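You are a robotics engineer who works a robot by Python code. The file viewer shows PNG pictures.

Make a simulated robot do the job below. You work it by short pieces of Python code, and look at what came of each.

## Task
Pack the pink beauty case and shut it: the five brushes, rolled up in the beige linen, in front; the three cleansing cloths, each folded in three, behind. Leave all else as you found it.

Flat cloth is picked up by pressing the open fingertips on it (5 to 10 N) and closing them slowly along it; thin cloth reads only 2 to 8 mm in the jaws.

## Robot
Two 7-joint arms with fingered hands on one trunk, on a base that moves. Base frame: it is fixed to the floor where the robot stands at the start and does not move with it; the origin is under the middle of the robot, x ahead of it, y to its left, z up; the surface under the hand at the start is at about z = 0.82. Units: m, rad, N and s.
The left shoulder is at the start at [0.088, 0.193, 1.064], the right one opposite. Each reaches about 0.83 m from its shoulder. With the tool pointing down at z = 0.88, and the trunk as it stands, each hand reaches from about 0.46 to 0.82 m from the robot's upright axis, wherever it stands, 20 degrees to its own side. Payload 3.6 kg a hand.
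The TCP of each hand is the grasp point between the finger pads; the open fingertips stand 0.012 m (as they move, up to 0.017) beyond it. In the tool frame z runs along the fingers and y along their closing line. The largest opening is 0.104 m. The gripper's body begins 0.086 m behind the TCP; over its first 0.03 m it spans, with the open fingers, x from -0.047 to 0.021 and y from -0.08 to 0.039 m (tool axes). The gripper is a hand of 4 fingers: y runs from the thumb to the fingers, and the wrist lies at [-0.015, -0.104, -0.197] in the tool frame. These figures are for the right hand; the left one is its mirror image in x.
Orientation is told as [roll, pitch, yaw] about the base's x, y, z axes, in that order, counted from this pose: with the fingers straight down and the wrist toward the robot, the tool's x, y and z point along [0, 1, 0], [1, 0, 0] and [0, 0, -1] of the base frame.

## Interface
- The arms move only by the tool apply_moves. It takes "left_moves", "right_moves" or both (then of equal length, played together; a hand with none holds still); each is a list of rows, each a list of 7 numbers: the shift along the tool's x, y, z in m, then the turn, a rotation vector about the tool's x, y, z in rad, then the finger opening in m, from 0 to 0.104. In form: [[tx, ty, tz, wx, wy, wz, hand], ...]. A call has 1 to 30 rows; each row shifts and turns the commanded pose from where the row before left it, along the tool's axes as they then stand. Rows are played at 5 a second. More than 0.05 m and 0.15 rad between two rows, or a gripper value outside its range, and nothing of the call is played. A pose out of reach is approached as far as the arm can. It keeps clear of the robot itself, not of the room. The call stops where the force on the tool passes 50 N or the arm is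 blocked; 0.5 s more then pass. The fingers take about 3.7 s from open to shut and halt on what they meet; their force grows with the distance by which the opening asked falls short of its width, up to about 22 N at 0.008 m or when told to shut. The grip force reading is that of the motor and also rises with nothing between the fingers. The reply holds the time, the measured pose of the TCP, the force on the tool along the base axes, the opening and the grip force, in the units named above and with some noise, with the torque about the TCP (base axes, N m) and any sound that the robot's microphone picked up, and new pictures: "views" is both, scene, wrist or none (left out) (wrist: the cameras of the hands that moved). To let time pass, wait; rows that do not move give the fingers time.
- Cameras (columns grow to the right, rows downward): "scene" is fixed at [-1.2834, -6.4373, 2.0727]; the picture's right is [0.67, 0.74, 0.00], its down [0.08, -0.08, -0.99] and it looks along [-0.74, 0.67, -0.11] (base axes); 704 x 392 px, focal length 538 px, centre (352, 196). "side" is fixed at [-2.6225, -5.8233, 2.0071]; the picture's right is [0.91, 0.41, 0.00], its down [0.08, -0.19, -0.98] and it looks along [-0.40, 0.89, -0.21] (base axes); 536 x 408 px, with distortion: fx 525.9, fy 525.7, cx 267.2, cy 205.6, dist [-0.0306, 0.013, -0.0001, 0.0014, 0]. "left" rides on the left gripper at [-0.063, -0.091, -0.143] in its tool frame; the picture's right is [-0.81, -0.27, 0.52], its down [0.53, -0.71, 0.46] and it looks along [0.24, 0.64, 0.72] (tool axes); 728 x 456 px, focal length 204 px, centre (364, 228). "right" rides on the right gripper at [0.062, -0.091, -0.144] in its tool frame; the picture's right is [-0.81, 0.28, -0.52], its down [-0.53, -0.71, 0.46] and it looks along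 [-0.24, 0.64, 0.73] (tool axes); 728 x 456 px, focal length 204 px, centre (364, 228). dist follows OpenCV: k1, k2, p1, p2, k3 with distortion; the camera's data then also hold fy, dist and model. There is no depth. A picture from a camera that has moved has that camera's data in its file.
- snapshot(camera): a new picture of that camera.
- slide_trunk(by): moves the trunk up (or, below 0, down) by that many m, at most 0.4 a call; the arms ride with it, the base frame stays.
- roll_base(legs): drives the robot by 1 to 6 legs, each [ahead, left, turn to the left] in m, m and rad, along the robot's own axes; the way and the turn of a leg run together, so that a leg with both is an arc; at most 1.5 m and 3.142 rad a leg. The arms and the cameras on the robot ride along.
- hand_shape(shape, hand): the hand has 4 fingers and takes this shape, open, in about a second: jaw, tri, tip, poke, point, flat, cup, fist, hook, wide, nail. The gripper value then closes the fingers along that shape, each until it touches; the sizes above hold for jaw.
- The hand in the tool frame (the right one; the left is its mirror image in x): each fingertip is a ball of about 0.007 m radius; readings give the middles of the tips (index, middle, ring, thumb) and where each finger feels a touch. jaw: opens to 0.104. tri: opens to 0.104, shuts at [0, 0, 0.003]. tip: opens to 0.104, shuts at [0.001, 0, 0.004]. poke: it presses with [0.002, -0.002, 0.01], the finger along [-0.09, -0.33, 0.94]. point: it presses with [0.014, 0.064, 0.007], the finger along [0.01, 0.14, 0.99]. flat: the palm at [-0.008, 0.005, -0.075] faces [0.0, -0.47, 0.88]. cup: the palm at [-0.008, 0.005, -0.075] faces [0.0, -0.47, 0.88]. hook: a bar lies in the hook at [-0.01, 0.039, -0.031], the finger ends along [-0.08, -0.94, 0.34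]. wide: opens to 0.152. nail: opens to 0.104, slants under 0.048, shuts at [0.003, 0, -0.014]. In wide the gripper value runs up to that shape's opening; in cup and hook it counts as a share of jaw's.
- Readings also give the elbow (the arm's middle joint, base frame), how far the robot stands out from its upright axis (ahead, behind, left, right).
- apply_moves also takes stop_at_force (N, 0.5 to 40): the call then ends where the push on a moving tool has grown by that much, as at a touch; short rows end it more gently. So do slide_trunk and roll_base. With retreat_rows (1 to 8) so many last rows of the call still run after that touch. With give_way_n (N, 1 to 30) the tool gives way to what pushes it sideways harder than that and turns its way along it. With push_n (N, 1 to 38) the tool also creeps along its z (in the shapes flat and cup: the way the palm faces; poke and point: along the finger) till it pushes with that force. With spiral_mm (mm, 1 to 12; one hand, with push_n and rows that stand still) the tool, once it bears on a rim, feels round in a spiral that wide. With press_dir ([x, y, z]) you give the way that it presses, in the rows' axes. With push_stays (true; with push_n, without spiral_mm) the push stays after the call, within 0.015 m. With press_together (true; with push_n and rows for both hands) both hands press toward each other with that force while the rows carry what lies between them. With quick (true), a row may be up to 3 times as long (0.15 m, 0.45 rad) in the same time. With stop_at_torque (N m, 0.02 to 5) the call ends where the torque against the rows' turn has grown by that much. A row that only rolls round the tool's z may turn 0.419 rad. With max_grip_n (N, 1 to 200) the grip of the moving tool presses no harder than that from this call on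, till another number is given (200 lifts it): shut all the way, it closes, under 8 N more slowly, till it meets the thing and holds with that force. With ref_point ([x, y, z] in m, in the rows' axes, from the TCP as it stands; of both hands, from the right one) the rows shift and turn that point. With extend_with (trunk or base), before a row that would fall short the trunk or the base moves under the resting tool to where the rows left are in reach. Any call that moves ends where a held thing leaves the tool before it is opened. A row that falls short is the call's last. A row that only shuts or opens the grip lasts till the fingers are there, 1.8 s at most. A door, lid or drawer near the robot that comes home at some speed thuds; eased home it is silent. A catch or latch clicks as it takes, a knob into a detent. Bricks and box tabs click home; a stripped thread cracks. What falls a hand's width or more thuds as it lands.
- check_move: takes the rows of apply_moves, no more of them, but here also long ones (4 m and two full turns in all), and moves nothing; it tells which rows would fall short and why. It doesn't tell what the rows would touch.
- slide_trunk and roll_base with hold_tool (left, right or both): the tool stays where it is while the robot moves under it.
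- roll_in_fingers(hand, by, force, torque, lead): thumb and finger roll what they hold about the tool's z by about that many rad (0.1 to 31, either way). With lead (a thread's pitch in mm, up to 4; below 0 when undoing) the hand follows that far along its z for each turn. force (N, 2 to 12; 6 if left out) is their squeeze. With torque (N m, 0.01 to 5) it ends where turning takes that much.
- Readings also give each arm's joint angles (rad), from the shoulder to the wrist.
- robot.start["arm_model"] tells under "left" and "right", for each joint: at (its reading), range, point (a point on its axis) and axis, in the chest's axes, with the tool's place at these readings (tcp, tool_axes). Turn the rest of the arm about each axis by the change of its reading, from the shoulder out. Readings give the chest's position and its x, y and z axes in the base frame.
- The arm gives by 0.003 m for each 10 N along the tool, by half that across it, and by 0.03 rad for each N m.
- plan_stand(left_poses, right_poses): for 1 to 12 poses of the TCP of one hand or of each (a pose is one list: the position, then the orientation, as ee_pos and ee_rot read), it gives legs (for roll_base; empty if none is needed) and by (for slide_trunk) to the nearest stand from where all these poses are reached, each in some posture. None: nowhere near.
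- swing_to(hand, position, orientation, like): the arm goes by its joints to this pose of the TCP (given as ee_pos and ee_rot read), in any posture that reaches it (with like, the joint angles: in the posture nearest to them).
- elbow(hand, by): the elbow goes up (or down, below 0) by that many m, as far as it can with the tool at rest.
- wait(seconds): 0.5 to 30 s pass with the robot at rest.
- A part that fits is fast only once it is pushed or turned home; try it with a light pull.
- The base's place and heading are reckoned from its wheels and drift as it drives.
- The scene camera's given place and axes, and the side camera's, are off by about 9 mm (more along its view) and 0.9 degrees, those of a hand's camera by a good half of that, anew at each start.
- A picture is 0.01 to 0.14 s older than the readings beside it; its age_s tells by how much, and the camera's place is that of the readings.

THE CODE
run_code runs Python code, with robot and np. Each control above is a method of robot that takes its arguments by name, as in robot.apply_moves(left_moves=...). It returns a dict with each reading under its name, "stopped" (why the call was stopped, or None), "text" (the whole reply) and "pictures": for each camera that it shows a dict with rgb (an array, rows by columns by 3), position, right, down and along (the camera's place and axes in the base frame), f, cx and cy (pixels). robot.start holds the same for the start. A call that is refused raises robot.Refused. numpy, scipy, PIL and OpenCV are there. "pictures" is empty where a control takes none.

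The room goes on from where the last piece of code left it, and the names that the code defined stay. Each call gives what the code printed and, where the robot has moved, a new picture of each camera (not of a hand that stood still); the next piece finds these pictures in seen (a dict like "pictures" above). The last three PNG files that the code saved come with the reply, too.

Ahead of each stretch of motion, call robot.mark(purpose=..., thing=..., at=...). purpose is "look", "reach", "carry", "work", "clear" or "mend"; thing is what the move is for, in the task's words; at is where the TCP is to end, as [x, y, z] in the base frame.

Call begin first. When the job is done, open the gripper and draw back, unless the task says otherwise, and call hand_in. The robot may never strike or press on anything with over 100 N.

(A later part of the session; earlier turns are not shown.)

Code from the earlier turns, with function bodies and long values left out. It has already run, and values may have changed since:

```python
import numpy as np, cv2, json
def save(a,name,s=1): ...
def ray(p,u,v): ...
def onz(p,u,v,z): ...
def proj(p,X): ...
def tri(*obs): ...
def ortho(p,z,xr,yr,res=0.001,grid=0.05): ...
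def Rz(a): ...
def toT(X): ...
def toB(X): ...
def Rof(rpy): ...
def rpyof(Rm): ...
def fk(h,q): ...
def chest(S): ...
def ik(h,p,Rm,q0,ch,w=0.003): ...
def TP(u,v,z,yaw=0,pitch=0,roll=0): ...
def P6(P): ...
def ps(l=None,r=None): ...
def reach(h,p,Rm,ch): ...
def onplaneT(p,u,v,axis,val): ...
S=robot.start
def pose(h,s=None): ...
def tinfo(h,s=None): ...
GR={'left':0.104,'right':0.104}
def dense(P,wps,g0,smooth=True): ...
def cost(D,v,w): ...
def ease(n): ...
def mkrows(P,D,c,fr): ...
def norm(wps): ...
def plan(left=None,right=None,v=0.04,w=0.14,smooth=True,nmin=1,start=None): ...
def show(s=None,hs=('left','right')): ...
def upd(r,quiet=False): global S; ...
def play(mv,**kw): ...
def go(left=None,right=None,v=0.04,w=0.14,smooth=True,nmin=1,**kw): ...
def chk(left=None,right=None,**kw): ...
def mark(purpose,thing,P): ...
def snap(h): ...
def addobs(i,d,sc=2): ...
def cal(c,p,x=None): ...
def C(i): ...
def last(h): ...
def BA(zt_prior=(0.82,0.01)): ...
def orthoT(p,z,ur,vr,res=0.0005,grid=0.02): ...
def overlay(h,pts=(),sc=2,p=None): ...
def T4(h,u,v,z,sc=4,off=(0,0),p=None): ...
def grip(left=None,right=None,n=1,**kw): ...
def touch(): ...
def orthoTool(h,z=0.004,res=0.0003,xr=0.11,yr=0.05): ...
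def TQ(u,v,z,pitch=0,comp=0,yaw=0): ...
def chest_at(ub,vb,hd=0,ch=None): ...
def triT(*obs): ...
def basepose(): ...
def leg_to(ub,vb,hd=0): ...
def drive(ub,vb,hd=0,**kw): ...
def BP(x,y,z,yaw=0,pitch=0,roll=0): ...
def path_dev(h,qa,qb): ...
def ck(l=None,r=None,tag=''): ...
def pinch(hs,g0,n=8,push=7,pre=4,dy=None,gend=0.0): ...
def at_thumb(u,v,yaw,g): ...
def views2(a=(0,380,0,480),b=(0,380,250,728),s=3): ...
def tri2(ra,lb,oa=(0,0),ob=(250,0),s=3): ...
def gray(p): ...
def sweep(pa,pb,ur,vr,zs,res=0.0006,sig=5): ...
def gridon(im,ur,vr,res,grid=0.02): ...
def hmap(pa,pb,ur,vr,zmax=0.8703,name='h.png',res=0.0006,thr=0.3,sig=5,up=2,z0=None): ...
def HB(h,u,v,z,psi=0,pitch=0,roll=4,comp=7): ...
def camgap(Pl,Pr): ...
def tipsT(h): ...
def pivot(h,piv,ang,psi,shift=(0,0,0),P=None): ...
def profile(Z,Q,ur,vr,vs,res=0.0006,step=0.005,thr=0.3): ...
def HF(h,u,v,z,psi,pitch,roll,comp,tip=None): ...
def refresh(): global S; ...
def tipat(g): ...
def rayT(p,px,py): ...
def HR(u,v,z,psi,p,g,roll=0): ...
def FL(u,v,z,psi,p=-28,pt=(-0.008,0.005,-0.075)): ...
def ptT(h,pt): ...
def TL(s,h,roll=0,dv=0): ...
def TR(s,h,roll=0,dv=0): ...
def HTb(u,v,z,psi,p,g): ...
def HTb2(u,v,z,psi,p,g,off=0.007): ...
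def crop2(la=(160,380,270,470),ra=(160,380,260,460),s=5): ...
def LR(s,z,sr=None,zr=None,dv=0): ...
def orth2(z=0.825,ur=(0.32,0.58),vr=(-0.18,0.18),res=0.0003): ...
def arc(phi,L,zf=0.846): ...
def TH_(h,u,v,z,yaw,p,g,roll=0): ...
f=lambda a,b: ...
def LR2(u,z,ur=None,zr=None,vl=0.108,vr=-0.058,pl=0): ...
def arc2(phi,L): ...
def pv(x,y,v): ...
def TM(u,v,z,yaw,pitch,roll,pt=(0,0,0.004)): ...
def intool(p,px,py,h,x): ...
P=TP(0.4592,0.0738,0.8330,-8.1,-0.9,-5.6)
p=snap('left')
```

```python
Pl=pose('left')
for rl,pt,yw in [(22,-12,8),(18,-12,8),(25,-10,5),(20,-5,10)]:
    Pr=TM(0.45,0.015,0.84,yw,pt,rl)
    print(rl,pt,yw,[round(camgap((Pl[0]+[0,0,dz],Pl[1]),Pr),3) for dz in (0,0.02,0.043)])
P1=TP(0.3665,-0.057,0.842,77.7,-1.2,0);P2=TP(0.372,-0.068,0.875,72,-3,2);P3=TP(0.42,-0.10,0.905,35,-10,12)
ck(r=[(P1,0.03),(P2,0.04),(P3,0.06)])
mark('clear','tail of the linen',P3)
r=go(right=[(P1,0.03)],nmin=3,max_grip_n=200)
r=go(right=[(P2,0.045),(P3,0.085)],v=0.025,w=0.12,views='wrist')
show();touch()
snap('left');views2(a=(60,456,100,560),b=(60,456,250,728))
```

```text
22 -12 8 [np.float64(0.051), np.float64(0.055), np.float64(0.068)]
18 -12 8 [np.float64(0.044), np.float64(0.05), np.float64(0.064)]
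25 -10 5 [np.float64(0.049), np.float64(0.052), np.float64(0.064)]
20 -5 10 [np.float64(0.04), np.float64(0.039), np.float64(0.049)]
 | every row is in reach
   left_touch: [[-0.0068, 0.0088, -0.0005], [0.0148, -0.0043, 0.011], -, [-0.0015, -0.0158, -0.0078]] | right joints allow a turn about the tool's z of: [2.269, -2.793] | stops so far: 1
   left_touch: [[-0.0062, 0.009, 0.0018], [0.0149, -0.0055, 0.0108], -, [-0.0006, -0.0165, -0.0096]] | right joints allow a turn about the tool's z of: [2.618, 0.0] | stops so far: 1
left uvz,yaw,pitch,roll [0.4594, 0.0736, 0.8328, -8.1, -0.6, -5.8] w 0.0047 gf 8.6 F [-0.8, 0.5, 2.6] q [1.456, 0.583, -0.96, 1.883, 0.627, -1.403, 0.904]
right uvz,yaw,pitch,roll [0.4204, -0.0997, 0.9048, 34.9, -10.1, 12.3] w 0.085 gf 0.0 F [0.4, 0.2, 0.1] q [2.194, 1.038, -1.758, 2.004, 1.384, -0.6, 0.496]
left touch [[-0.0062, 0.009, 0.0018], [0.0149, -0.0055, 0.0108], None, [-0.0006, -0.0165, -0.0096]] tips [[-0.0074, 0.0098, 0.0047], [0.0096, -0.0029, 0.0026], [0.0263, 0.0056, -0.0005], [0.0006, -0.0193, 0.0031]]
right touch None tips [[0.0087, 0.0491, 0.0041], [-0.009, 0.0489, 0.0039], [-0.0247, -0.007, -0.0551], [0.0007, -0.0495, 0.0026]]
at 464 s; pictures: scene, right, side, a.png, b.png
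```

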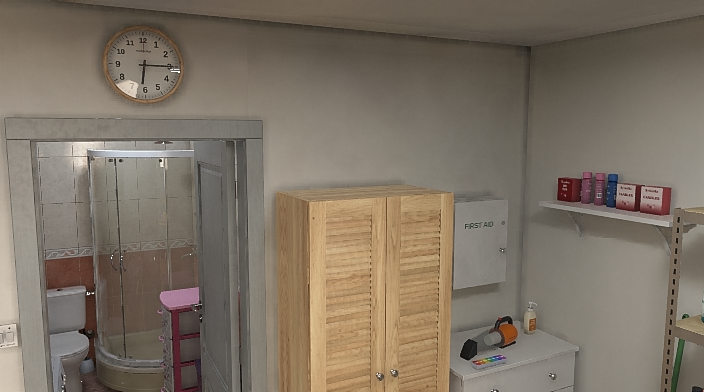

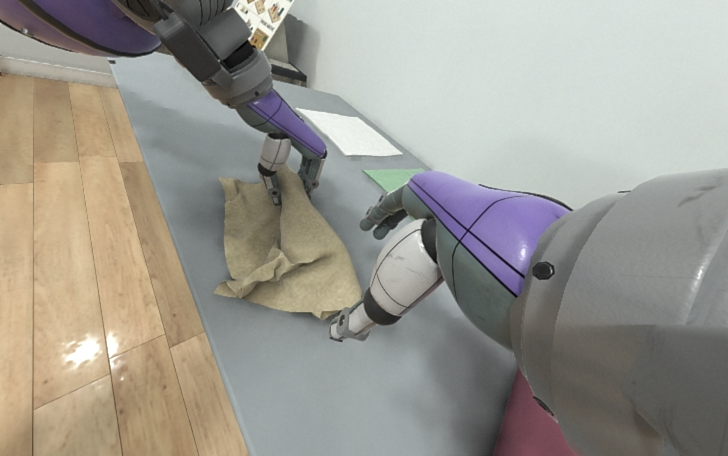

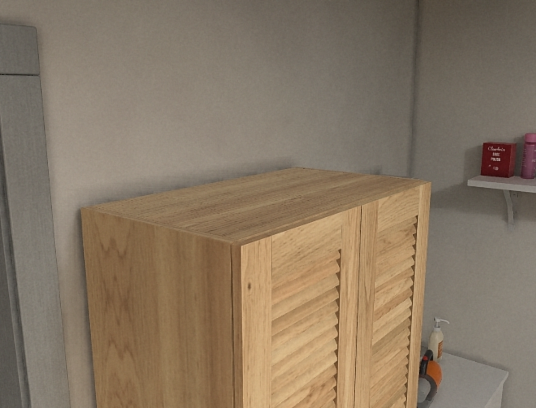

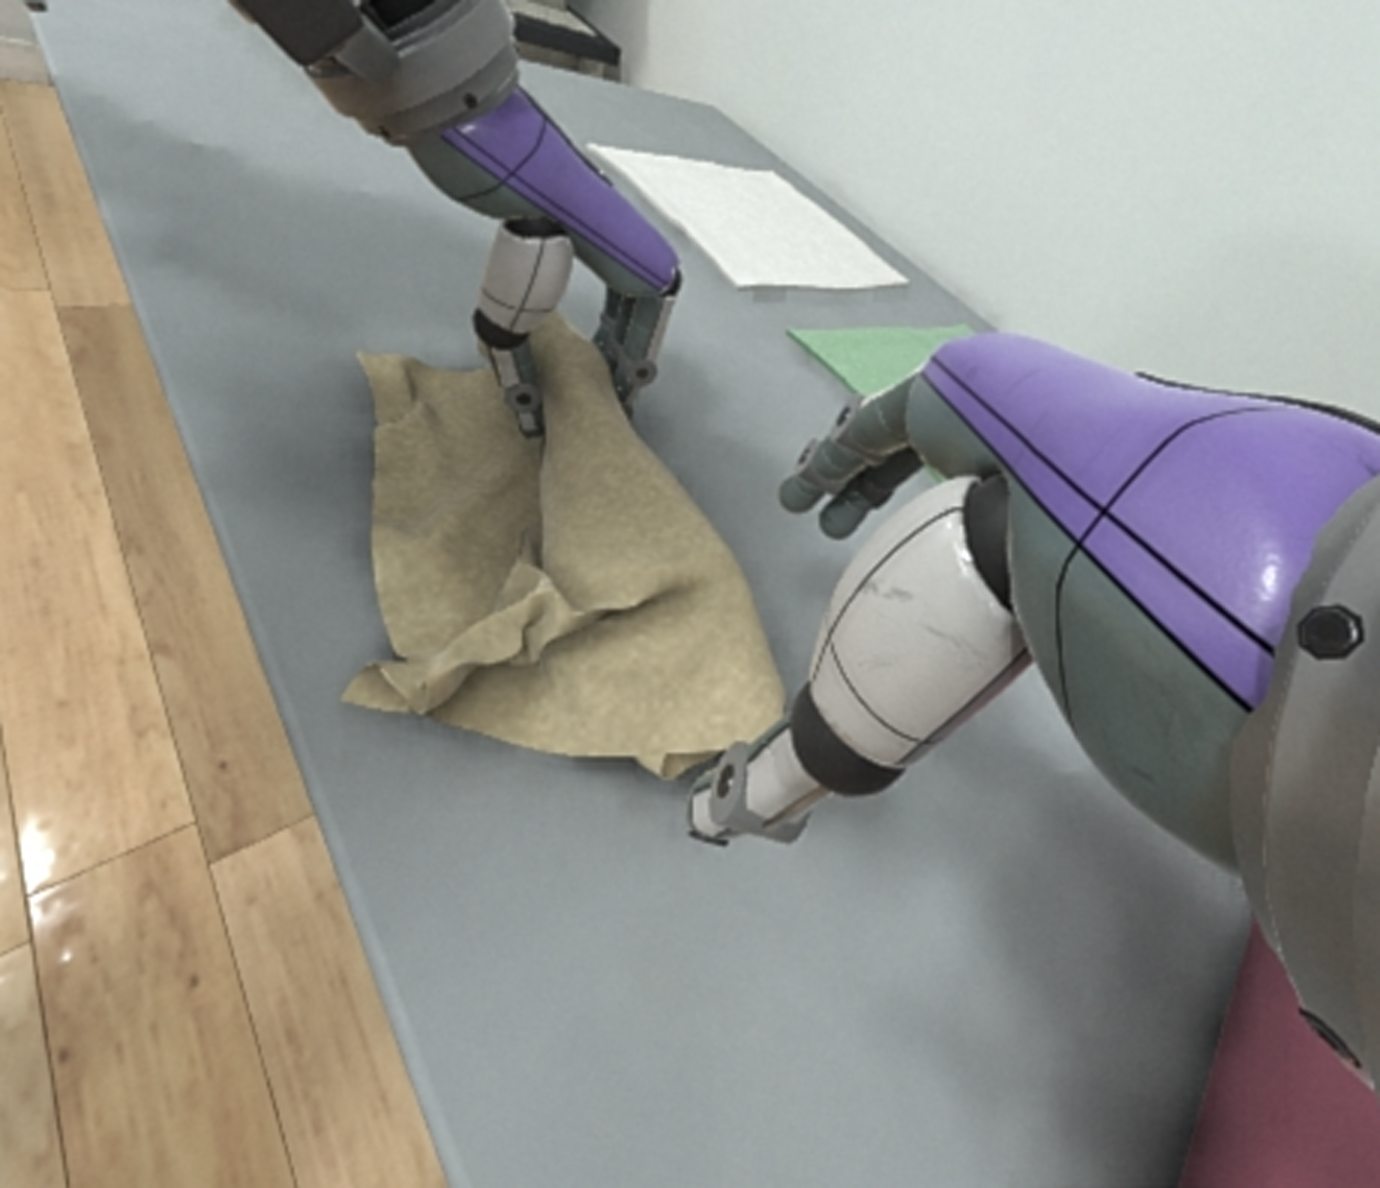

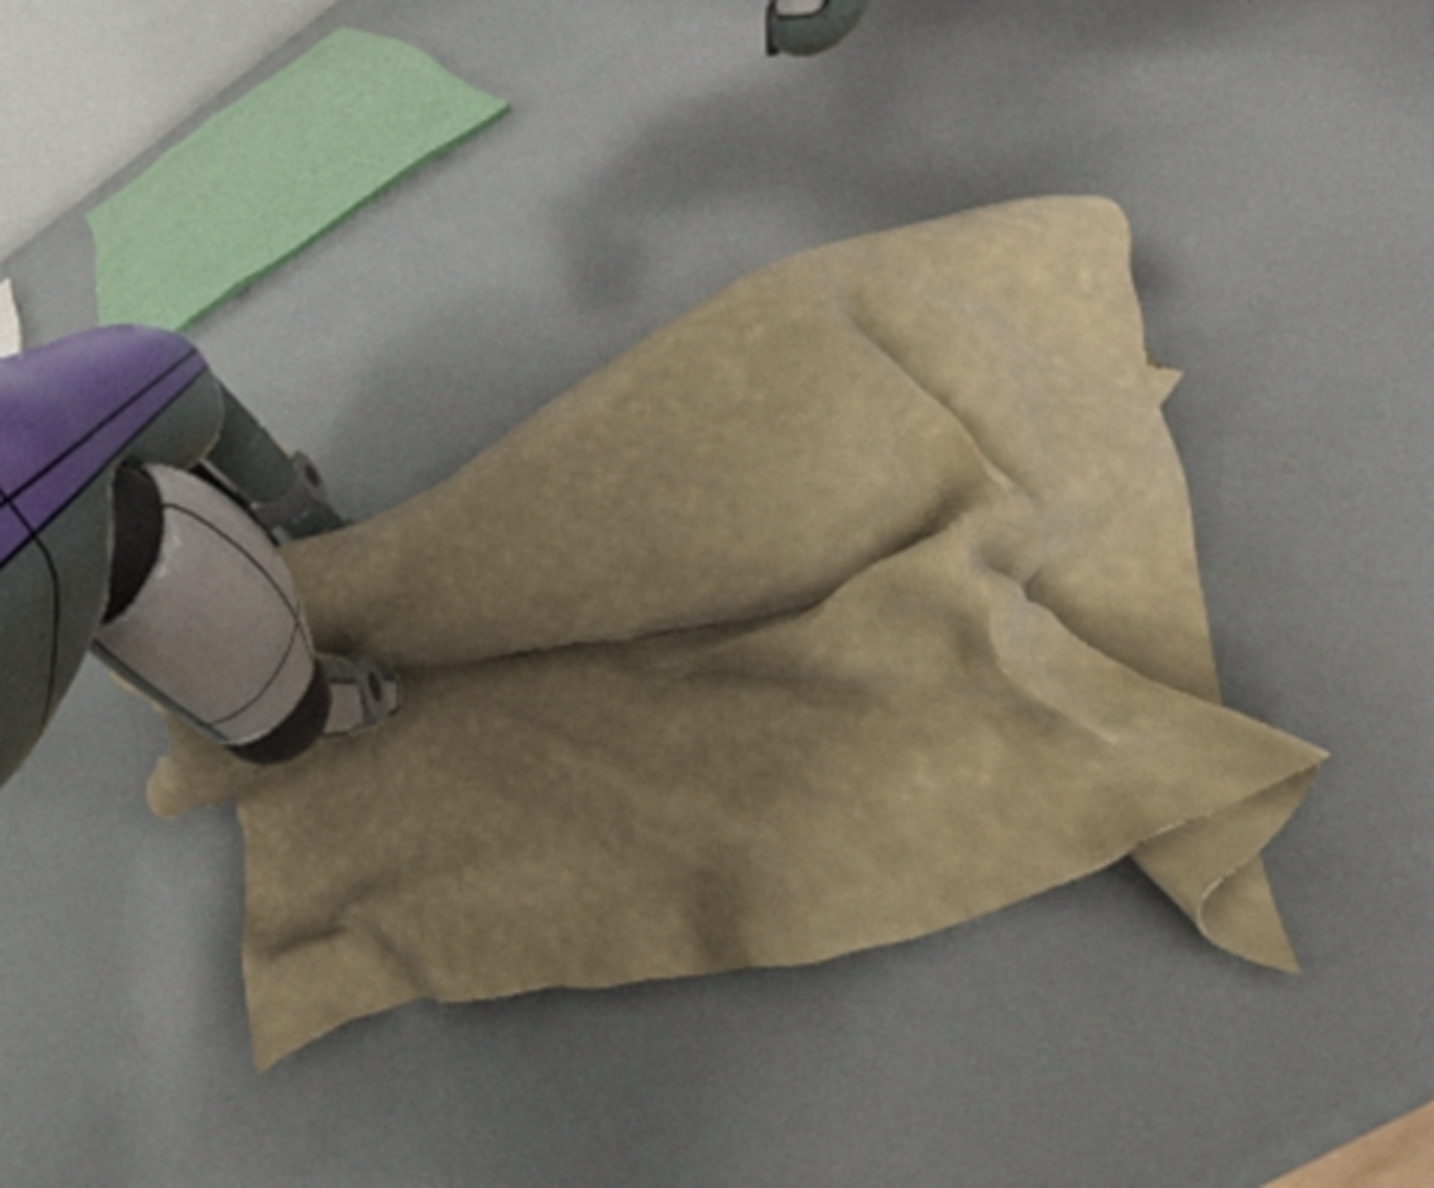

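```python
r=upd(robot.hand_shape(shape='jaw',hand='right'));GR['right']=0.104
Pl=pose('left');PL0=Pl
P=(Pl[0]+[0,0,0.028],Pl[1])
mark('carry','linen roll with the five brushes',P)
r=go(left=[(P,0.0)],v=0.005,views='wrist')
show();touch()
snap('right');views2(a=(100,380,170,430),b=(60,456,250,728),s=3)
save(last('right')['rgb'][100:380,170:430],'a.png',5)
```

```text
left_touch: [[-0.0061, 0.0104, 0.0018], [0.0148, -0.0045, 0.0111], -, [-0.0013, -0.0158, -0.0086]] | stops so far: 1
   left_touch: [[-0.0077, 0.0075, -0.0046], -, -, [-0.0027, -0.0169, -0.0137]] | left joints allow a turn about the tool's z of: [2.793, -2.443] | stops so far: 1
left uvz,yaw,pitch,roll [0.4593, 0.0739, 0.8592, -8.1, -0.6, -5.7] w 0.0035 gf 8.6 F [-0.6, 0.2, -0.8] q [1.499, 0.579, -0.932, 1.904, 0.667, -1.464, 0.901]
right uvz,yaw,pitch,roll [0.4206, -0.0997, 0.9049, 34.9, -10.1, 12.2] w 0.0979 gf 0.1 F [0.3, 0.2, 0.1] q [2.196, 1.038, -1.756, 2.004, 1.384, -0.6, 0.494]
left touch [[-0.0077, 0.0075, -0.0046], None, None, [-0.0027, -0.0169, -0.0137]] tips [[-0.0074, 0.0098, 0.0047], [0.0111, -0.0031, 0.0026], [0.0263, 0.0056, -0.0005], [0.001, -0.0182, 0.0033]]
right touch None tips [[0.006, 0.0546, 0.0039], [-0.0102, 0.0589, 0.0036], [-0.026, 0.0595, -0.0004], [-0.0001, -0.0586, 0.0025]]
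at 467 s; pictures: scene, right, left, side, b.png, a.png
```

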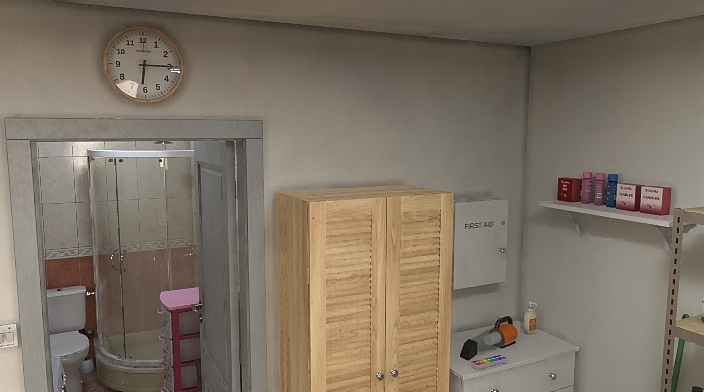

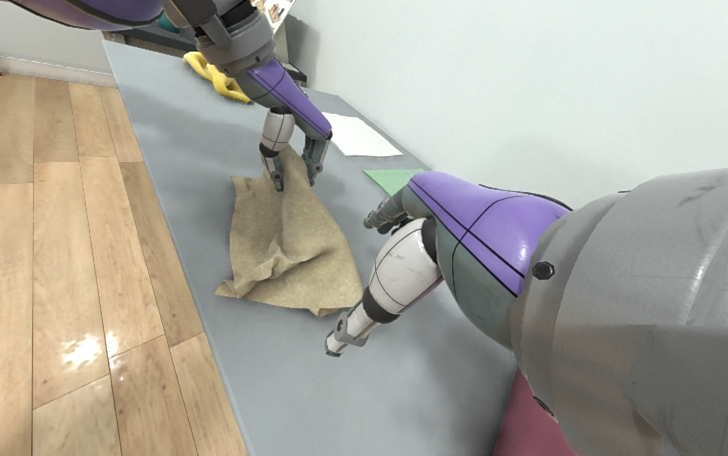

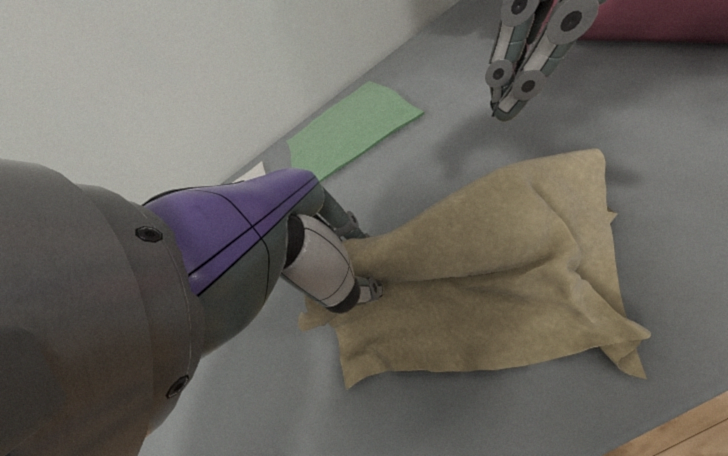

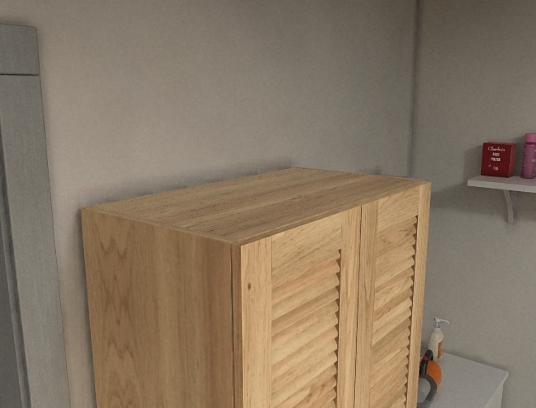

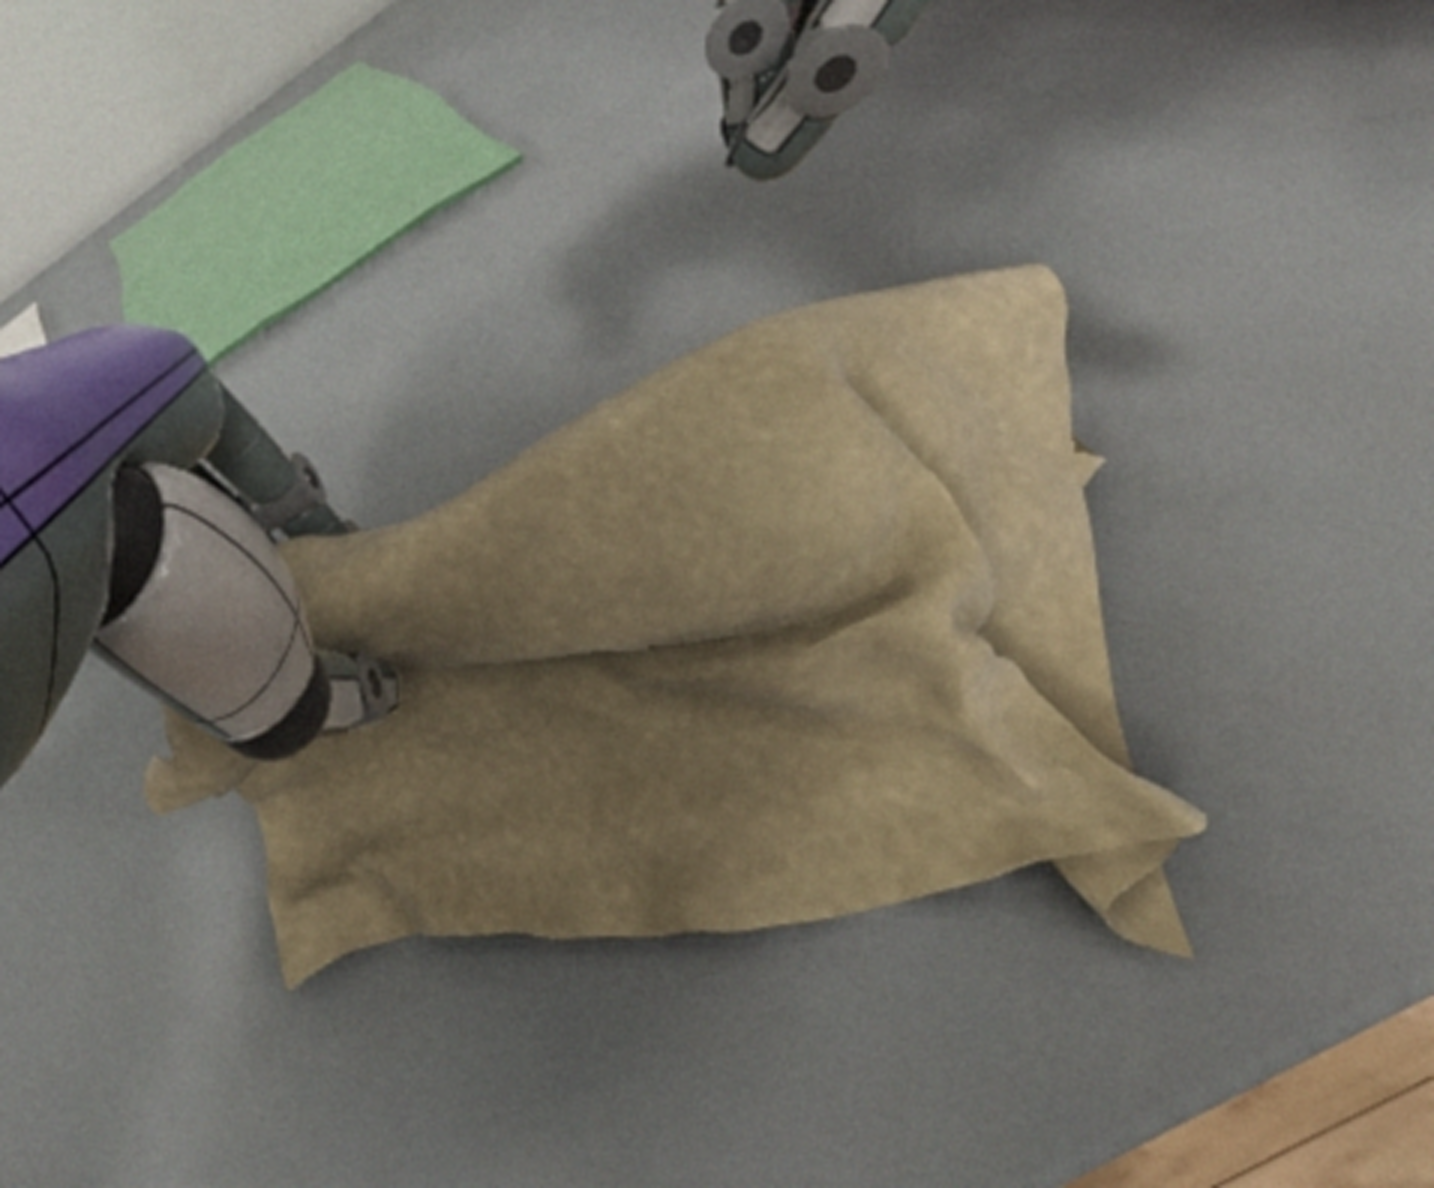

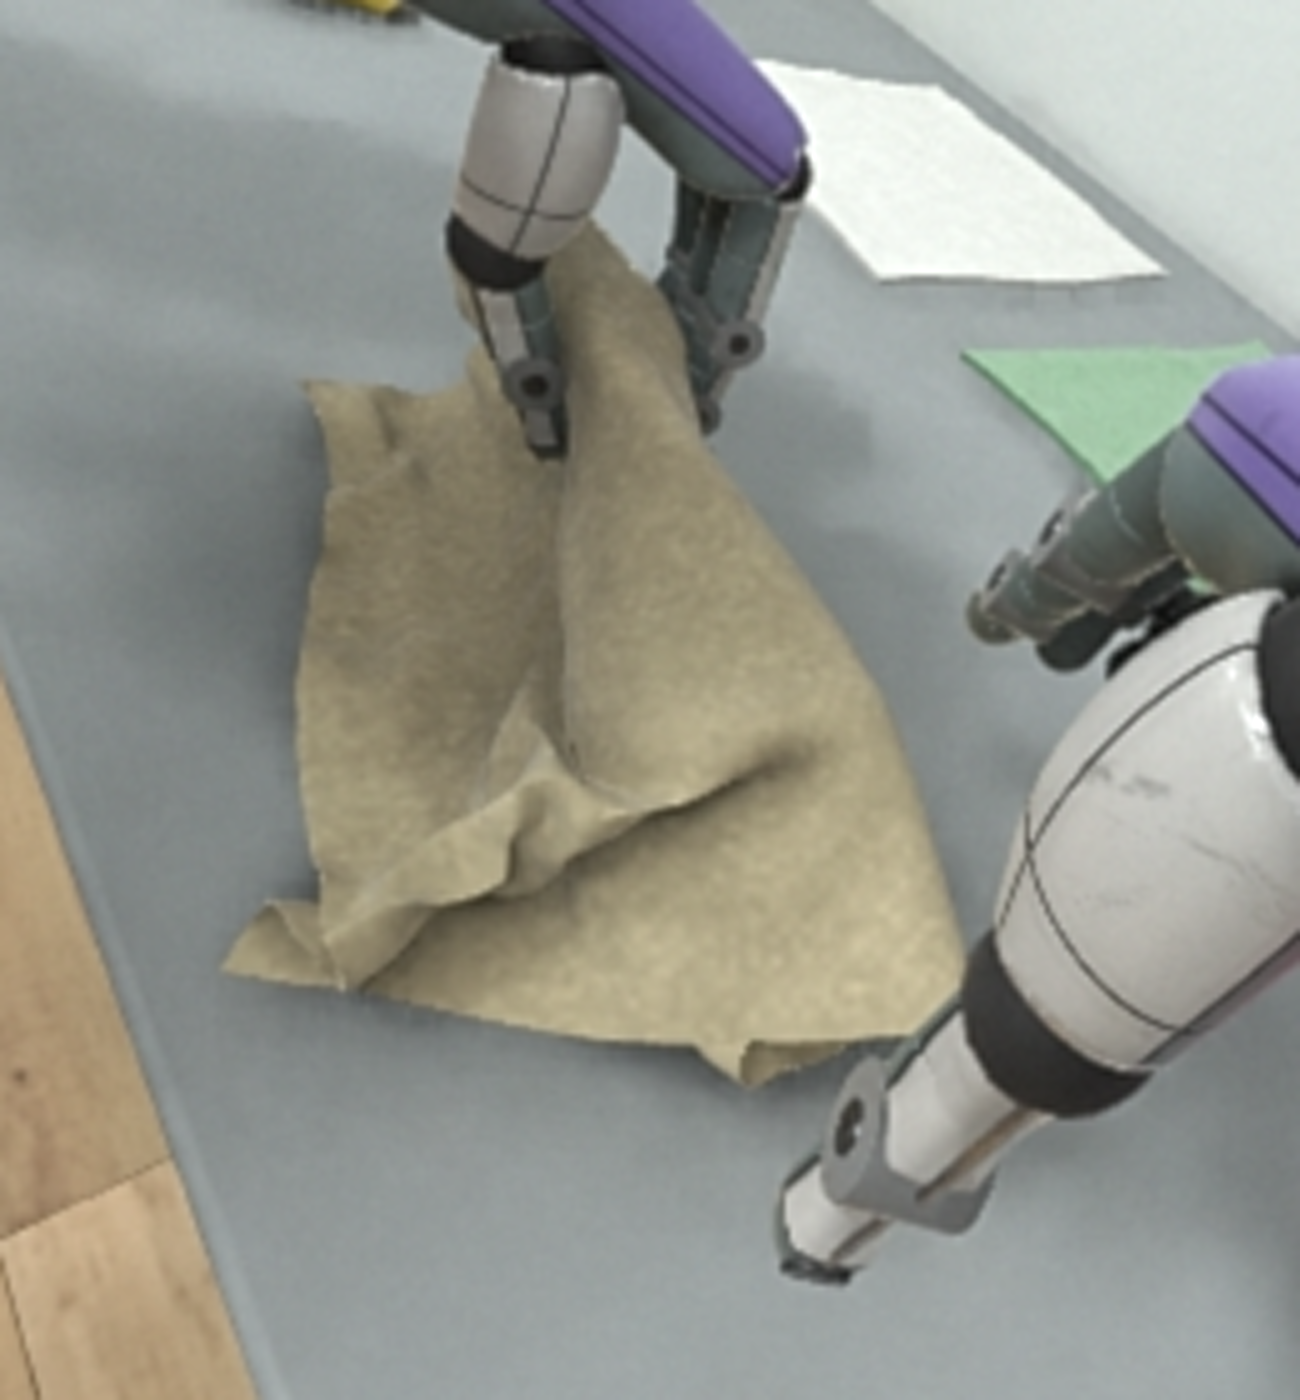

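```python
pr,pl=last('right'),last('left')
print('dimple',tri2((790*3/5,750*3/5),(840,370),oa=(170,100),ob=(250,60)))
for px in [(700,440),(750,505),(800,570),(880,690),(920,820)]:
    print('front',[onplaneT(pr,px[0]/5+170,px[1]/5+100,2,z).round(3).tolist() for z in (0.835,0.85,0.865)])
for px in [(565,480),(560,560),(565,660),(575,760)]:
    print('rear',[onplaneT(pr,px[0]/5+170,px[1]/5+100,2,z).round(3).tolist() for z in (0.835,0.85,0.865)])
for px in [(430,515),(520,450),(620,395),(760,320)]:
    print('frontL',[onplaneT(pl,px[0]/3+250,px[1]/3+60,2,z).round(3).tolist() for z in (0.85,0.865,0.88)])
for px in [(430,665),(540,655),(660,645),(800,625)]:
    print('rearL',[onplaneT(pl,px[0]/3+250,px[1]/3+60,2,z).round(3).tolist() for z in (0.835,0.85,0.865)])
PL1=(PL0[0]+[0,0,0.044],PL0[1])
def tipsP(P,g,h='right'):
    y=g/2+0.0075;t=np.array([[0.006,y,0.0035],[-0.011,y,0.004],[-0.0275,y,0],[0,-y,0.0025]])
    if h=='left':t[:,0]*=-1
    return toT(P[0]+t@P[1].T).round(4)
for yw,pt,rl in [(2,-8,20),(4,-9,21),(0,-10,20)]:
    P=TM(0.451,0.012,0.8385,yw,pt,rl);print(yw,pt,rl,[round(camgap(PL1,(P[0]+[0,0,d],P[1])),3) for d in (0,0.02,0.04,0.06)]);print(tipsP(P,0.095).tolist(),tipsP(P,0.02).tolist())
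```

```text
dimple (array([ 0.43  , -0.0566,  0.8713]), 0.0026)
front [[0.499, 0.085, 0.835], [0.485, 0.068, 0.85], [0.472, 0.051, 0.865]]
front [[0.497, 0.051, 0.835], [0.483, 0.037, 0.85], [0.47, 0.022, 0.865]]
front [[0.495, 0.02, 0.835], [0.482, 0.007, 0.85], [0.468, -0.005, 0.865]]
front [[0.489, -0.031, 0.835], [0.476, -0.039, 0.85], [0.463, -0.048, 0.865]]
front [[0.47, -0.072, 0.835], [0.459, -0.077, 0.85], [0.447, -0.083, 0.865]]
rear [[0.447, 0.076, 0.835], [0.437, 0.06, 0.85], [0.427, 0.044, 0.865]]
rear [[0.43, 0.045, 0.835], [0.421, 0.031, 0.85], [0.412, 0.017, 0.865]]
rear [[0.414, 0.011, 0.835], [0.407, -0.001, 0.85], [0.399, -0.012, 0.865]]
rear [[0.402, -0.018, 0.835], [0.396, -0.028, 0.85], [0.389, -0.037, 0.865]]
frontL [[0.481, 0.035, 0.85], [0.47, 0.035, 0.865], [0.459, 0.036, 0.88]]
frontL [[0.482, 0.0, 0.85], [0.471, 0.004, 0.865], [0.459, 0.008, 0.88]]
frontL [[0.477, -0.033, 0.85], [0.467, -0.026, 0.865], [0.456, -0.019, 0.88]]
frontL [[0.471, -0.076, 0.85], [0.461, -0.065, 0.865], [0.45, -0.053, 0.88]]
rearL [[0.447, 0.061, 0.835], [0.439, 0.059, 0.85], [0.432, 0.057, 0.865]]
rearL [[0.431, 0.033, 0.835], [0.425, 0.033, 0.85], [0.419, 0.034, 0.865]]
rearL [[0.416, 0.006, 0.835], [0.411, 0.009, 0.85], [0.407, 0.012, 0.865]]
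rearL [[0.402, -0.021, 0.835], [0.399, -0.016, 0.85], [0.396, -0.011, 0.865]]
2 -8 20 [np.float64(0.051), np.float64(0.038), np.float64(0.032), np.float64(0.038)]
[[0.5049, 0.0194, 0.8487], [0.5063, 0.0036, 0.8424], [0.5072, -0.0133, 0.8406], [0.3964, 0.0096, 0.8322]] [[0.4678, 0.0181, 0.8434], [0.4692, 0.0023, 0.8372], [0.4701, -0.0146, 0.8353], [0.4335, 0.0109, 0.8375]]
4 -9 21 [np.float64(0.057), np.float64(0.045), np.float64(0.039), np.float64(0.043)]
[[0.5044, 0.0212, 0.8497], [0.5065, 0.0056, 0.8432], [0.508, -0.0112, 0.8411], [0.3966, 0.0077, 0.8313]] [[0.4675, 0.0186, 0.8438], [0.4696, 0.003, 0.8373], [0.4711, -0.0138, 0.8352], [0.4336, 0.0102, 0.8371]]
0 -10 20 [np.float64(0.055), np.float64(0.041), np.float64(0.034), np.float64(0.037)]
[[0.5047, 0.0175, 0.8505], [0.5058, 0.0017, 0.8443], [0.5061, -0.0152, 0.8425], [0.3966, 0.0115, 0.8303]] [[0.4678, 0.0175, 0.844], [0.4689, 0.0017, 0.8378], [0.4692, -0.0152, 0.836], [0.4335, 0.0115, 0.8368]]
at 467 s; pictures: none, as the robot has not moved
```

```python
W1=TM(0.44,-0.052,0.888,12,-10,20);W2=TM(0.445,-0.012,0.862,5,-9,21);W3=TM(0.447,0.010,0.842,4,-9,21)
Lm=(PL0[0]+[0,0,0.04],PL0[1])
print([round(camgap(a,b),3) for a,b in [(Lm,W1),(PL1,W2),(PL1,W3)]])
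ck(l=[(Lm,0),(PL1,0),(PL1,0)],r=[(W1,0.104),(W2,0.104),(W3,0.1)])
mark('reach','linen roll with the five brushes',W3)
r=go(left=[(Lm,0)],right=[(W1,0.104)],v=0.02,w=0.1)
r=go(left=[(PL1,0),(PL1,0)],right=[(W2,0.104),(W3,0.1)],v=0.012,w=0.08,stop_at_force=5,views='wrist')
show();touch();print(tipsT('right'))
views2(a=(100,456,150,520),b=(100,456,250,660),s=3)
```

```text
[np.float64(0.115), np.float64(0.067), np.float64(0.058)]
 | every row is in reach
   left_touch: [[-0.0084, 0.0068, -0.0032], -, -, [-0.0022, -0.0167, -0.0134]] | left joints allow a turn about the tool's z of: [2.793, -2.443] | right joints allow a turn about the tool's z of: [2.269, -0.349] | stops so far: 1
   left_touch: [[-0.0082, 0.0073, -0.0031], -, -, [-0.0024, -0.0171, -0.0139]] | left joints allow a turn about the tool's z of: [2.618, -2.443] | right joints allow a turn about the tool's z of: [0.698, -4.538] | stops so far: 1
left uvz,yaw,pitch,roll [0.4594, 0.0736, 0.8765, -8.1, -0.6, -5.7] w 0.0031 gf 9.1 F [-0.1, 0.3, -1.3] q [1.539, 0.579, -0.932, 1.913, 0.7, -1.494, 0.908]
right uvz,yaw,pitch,roll [0.4468, 0.0079, 0.8457, 4.4, -8.7, 20.9] w 0.0979 gf 0.1 F [0.2, 0.1, 0.5] q [1.908, 0.667, -1.632, 1.979, 0.546, -0.974, 1.641]
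left touch [[-0.0082, 0.0073, -0.0031], None, None, [-0.0024, -0.0171, -0.0139]] tips [[-0.0074, 0.0098, 0.0047], [0.0111, -0.0031, 0.0026], [0.0263, 0.0056, -0.0005], [0.0005, -0.0181, 0.0022]]
right touch None tips [[0.0067, 0.0524, 0.0042], [-0.0106, 0.0569, 0.0042], [-0.028, 0.0582, 0.0004], [0.0001, -0.058, 0.0017]]
[[ 0.4981  0.0196  0.8521]
 [ 0.5047  0.0039  0.8467]
 [ 0.5077 -0.0136  0.8443]
 [ 0.3898  0.0042  0.8354]]
at 475 s; pictures: scene, right, left, side, a.png, b.png
```

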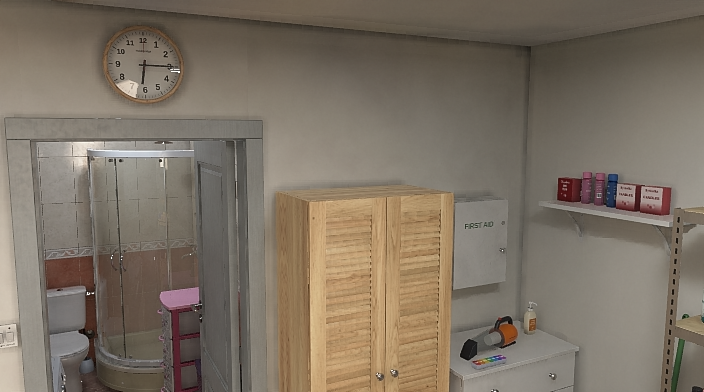

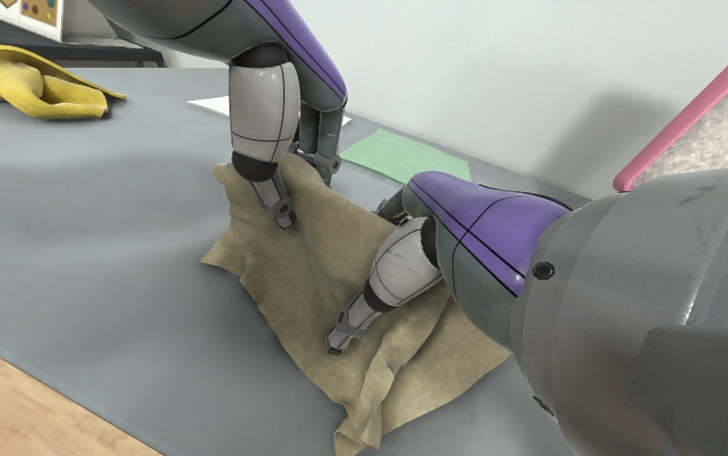

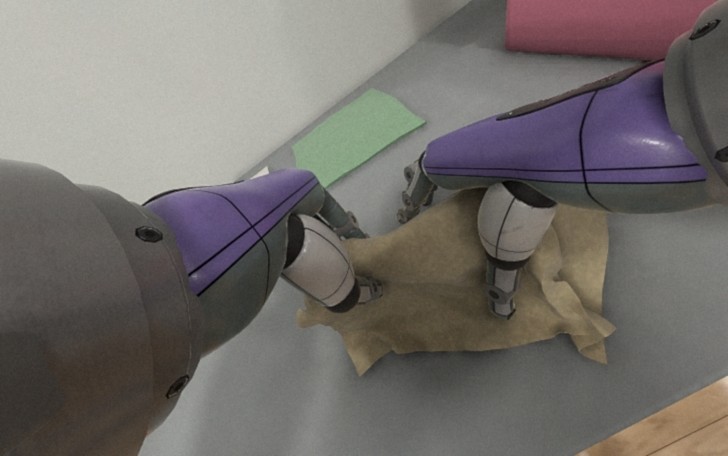

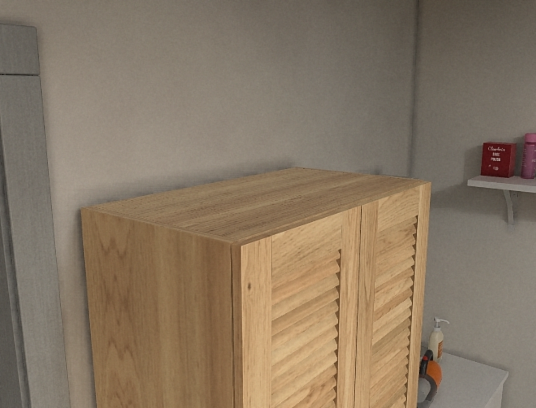

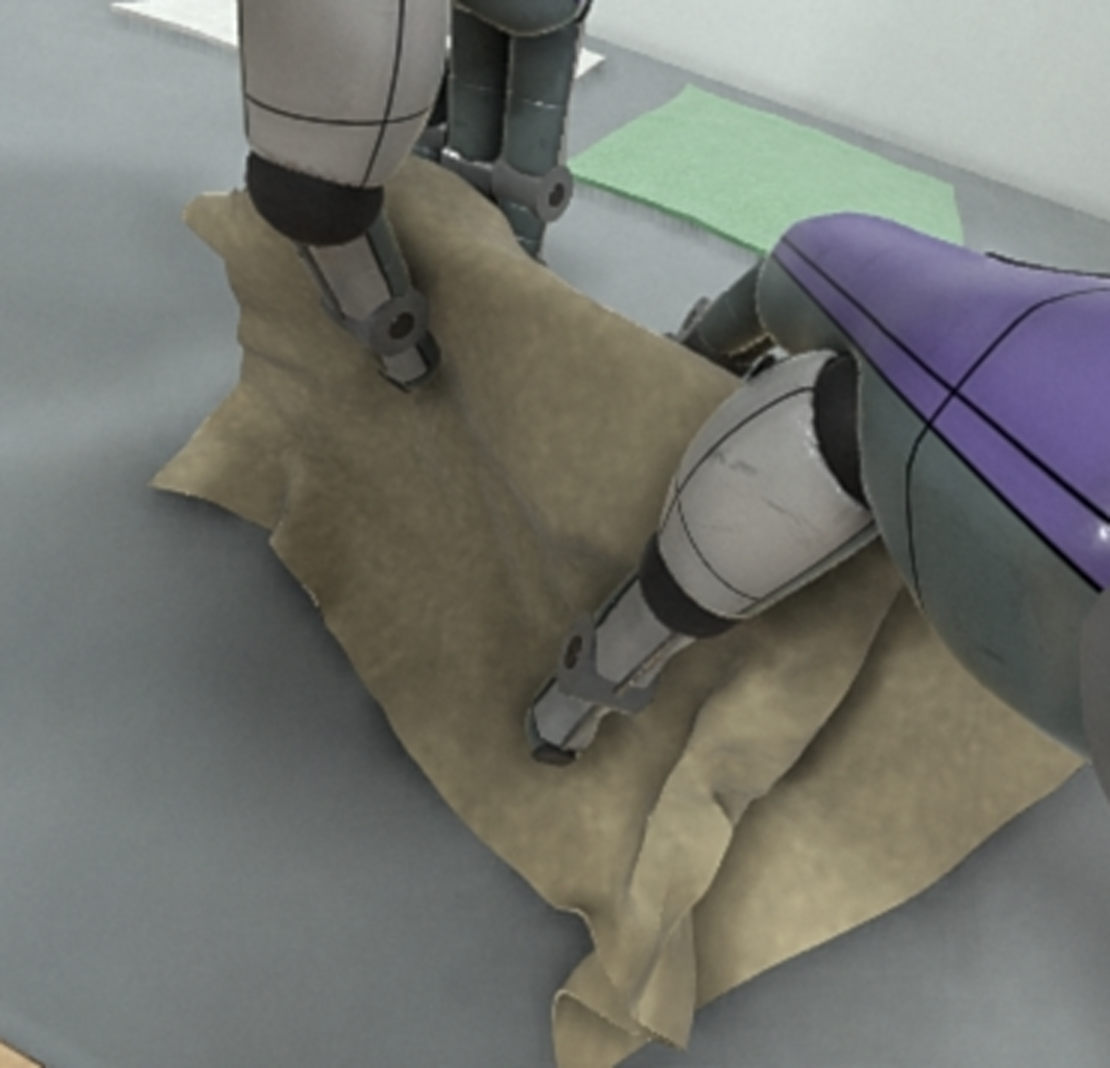

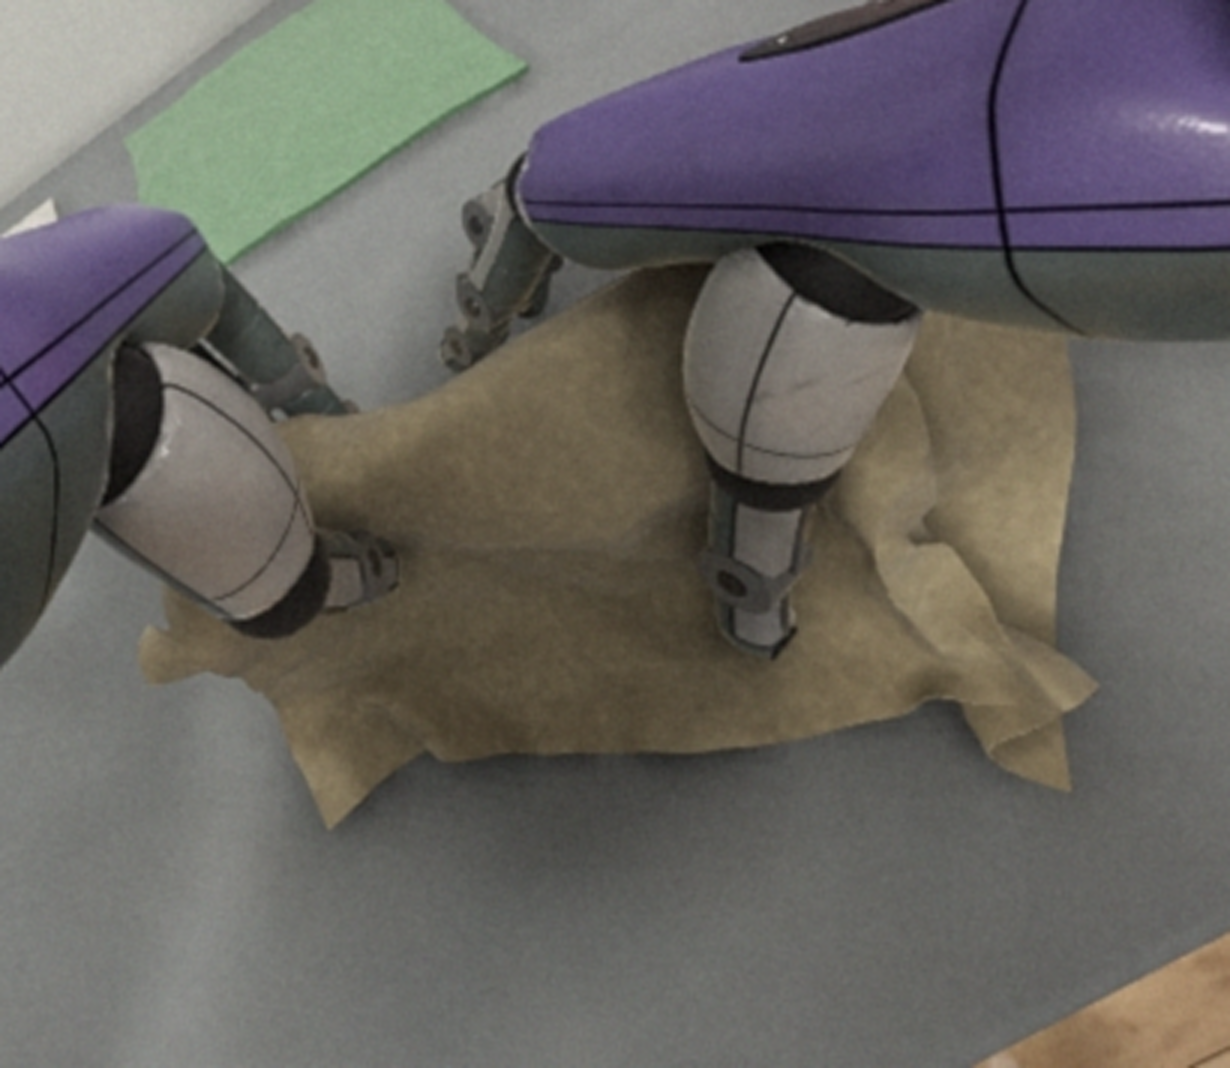

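```python
for yw,pt,rl,z in [(4,-4,18,0.8345),(4,-5,19,0.835),(4,-3,17,0.834),(4,-4,15,0.834)]:
    P=TM(0.448,0.012,z,yw,pt,rl);print(yw,pt,rl,round(camgap(PL1,P),3));print(tipsP(P,0.095)[:,2].tolist(),tipsP(P,0.05)[:,2].tolist(),tipsP(P,0.01)[:,2].tolist())
    Pl=PL1;a=toT(Pl[0]+Pl[1]@[-0.063,-0.091,-0.143]);b=toT(P[0]+P[1]@[0.062,-0.091,-0.144]);print(a.round(3),b.round(3))
```

```text
4 -4 18 0.045
[0.8407, 0.8349, 0.8337, 0.8321] [0.8391, 0.8334, 0.8321, 0.8337] [0.8377, 0.832, 0.8307, 0.8351]
[0.361 0.039 1.025] [0.345 0.018 0.988]
4 -5 19 0.048
[0.8422, 0.8362, 0.8346, 0.8316] [0.8402, 0.8343, 0.8327, 0.8336] [0.8385, 0.8325, 0.8309, 0.8353]
[0.361 0.039 1.025] [0.343 0.015 0.987]
4 -3 17 0.042
[0.8391, 0.8337, 0.8327, 0.8326] [0.8379, 0.8325, 0.8315, 0.8337] [0.8369, 0.8314, 0.8304, 0.8348]
[0.361 0.039 1.025] [0.348 0.021 0.989]
4 -4 15 0.043
[0.8399, 0.835, 0.8346, 0.8316] [0.8383, 0.8334, 0.833, 0.8332] [0.8369, 0.832, 0.8316, 0.8346]
[0.361 0.039 1.025] [0.345 0.026 0.986]
at 475 s; pictures: none, as the robot has not moved
```

```python
Pa=TM(0.448,0.012,0.8345,4,-5,19);Pb=TM(0.449,0.012,0.8325,4,-5,19)
mark('reach','linen roll with the five brushes',Pb)
r=go(right=[(Pa,0.095)],v=0.005,w=0.03,stop_at_force=4)
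print(tipsT('right').tolist());show(hs=('right',))
r=go(right=[(Pb,0.06)],nmin=3)
print(tipsT('right').tolist());show(hs=('right',))
r=grip(right=0.0,n=1,max_grip_n=12)
r=play({'right_moves':[[0,0,0,0,0,0,0]]*8},views='wrist')
show();touch();print(tipsT('right'))
snap('left');views2(a=(100,456,150,520),b=(100,456,250,660),s=3)
```

```text
left_touch: [[-0.0082, 0.0071, -0.0034], -, -, [-0.0024, -0.0163, -0.014]] | right joints allow a turn about the tool's z of: [0.524, -0.873] | stops so far: 1
[[0.5017, 0.0208, 0.8402], [0.5033, 0.0056, 0.836], [0.5041, -0.0101, 0.8341], [0.3925, 0.0082, 0.8311]]
right uvz,yaw,pitch,roll [0.4472, 0.0108, 0.8378, 3.6, -5.2, 18.9] w 0.0948 gf 0.0 F [-0.6, -0.5, 0.7] q [1.941, 0.621, -1.66, 1.934, 0.63, -1.007, 1.623]
   left_touch: [[-0.0074, 0.0068, -0.0023], -, -, [-0.0024, -0.0171, -0.0138]] | right joints allow a turn about the tool's z of: [0.524, -0.698] | stops so far: 1
[[0.4838, 0.02, 0.838], [0.4858, 0.0044, 0.8319], [0.4878, -0.0123, 0.8308], [0.4101, 0.0101, 0.8301]]
right uvz,yaw,pitch,roll [0.4482, 0.0102, 0.8364, 4.1, -5.1, 18.9] w 0.0608 gf 0.1 F [0.0, 0.2, 0.3] q [1.939, 0.625, -1.66, 1.927, 0.634, -0.991, 1.611]
   left_touch: [[-0.0094, 0.0049, -0.0011], -, -, [-0.0018, -0.0172, -0.0158]] | right_touch: [[0.0079, 0.0046, -0.0127], -, [-0.0305, -0.002, 0.0083], -] | right joints allow a turn about the tool's z of: [0.524, -0.698] | stops so far: 1
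   left_touch: [[-0.0082, 0.0047, -0.0002], -, -, [-0.0026, -0.0173, -0.0165]] | right_touch: [[0.0087, 0.0065, -0.0114], -, [-0.0308, -0.0016, 0.0069], -] | right joints allow a turn about the tool's z of: [0.524, -0.698] | stops so far: 1
left uvz,yaw,pitch,roll [0.4588, 0.0738, 0.8767, -8.0, -0.6, -5.8] w 0.0023 gf 10.0 F [-1.9, 1.3, -0.5] q [1.539, 0.579, -0.93, 1.913, 0.702, -1.494, 0.909]
right uvz,yaw,pitch,roll [0.449, 0.0098, 0.8375, 3.9, -5.2, 18.8] w 0.0 gf 12.0 F [2.8, -0.5, 3.1] q [1.943, 0.623, -1.66, 1.927, 0.635, -0.998, 1.613]
left touch [[-0.0082, 0.0047, -0.0002], None, None, [-0.0026, -0.0173, -0.0165]] tips [[-0.007, 0.0084, 0.0054], [0.0105, -0.0045, 0.0019], [0.0263, 0.0056, -0.0005], [-0.0005, -0.0178, 0.0031]]
right touch [[0.0087, 0.0065, -0.0114], None, [-0.0308, -0.0016, 0.0069], None] tips [[0.0065, 0.006, 0.0052], [-0.011, -0.0005, 0.0022], [-0.0262, -0.0001, -0.0001], [0.002, -0.0104, 0.0032]]
[[ 0.4546  0.018   0.8352]
 [ 0.4496  0.0001  0.8319]
 [ 0.4513 -0.0149  0.8292]
 [ 0.4386  0.012   0.8342]]
at 484 s; pictures: scene, right, side, a.png, b.png
```

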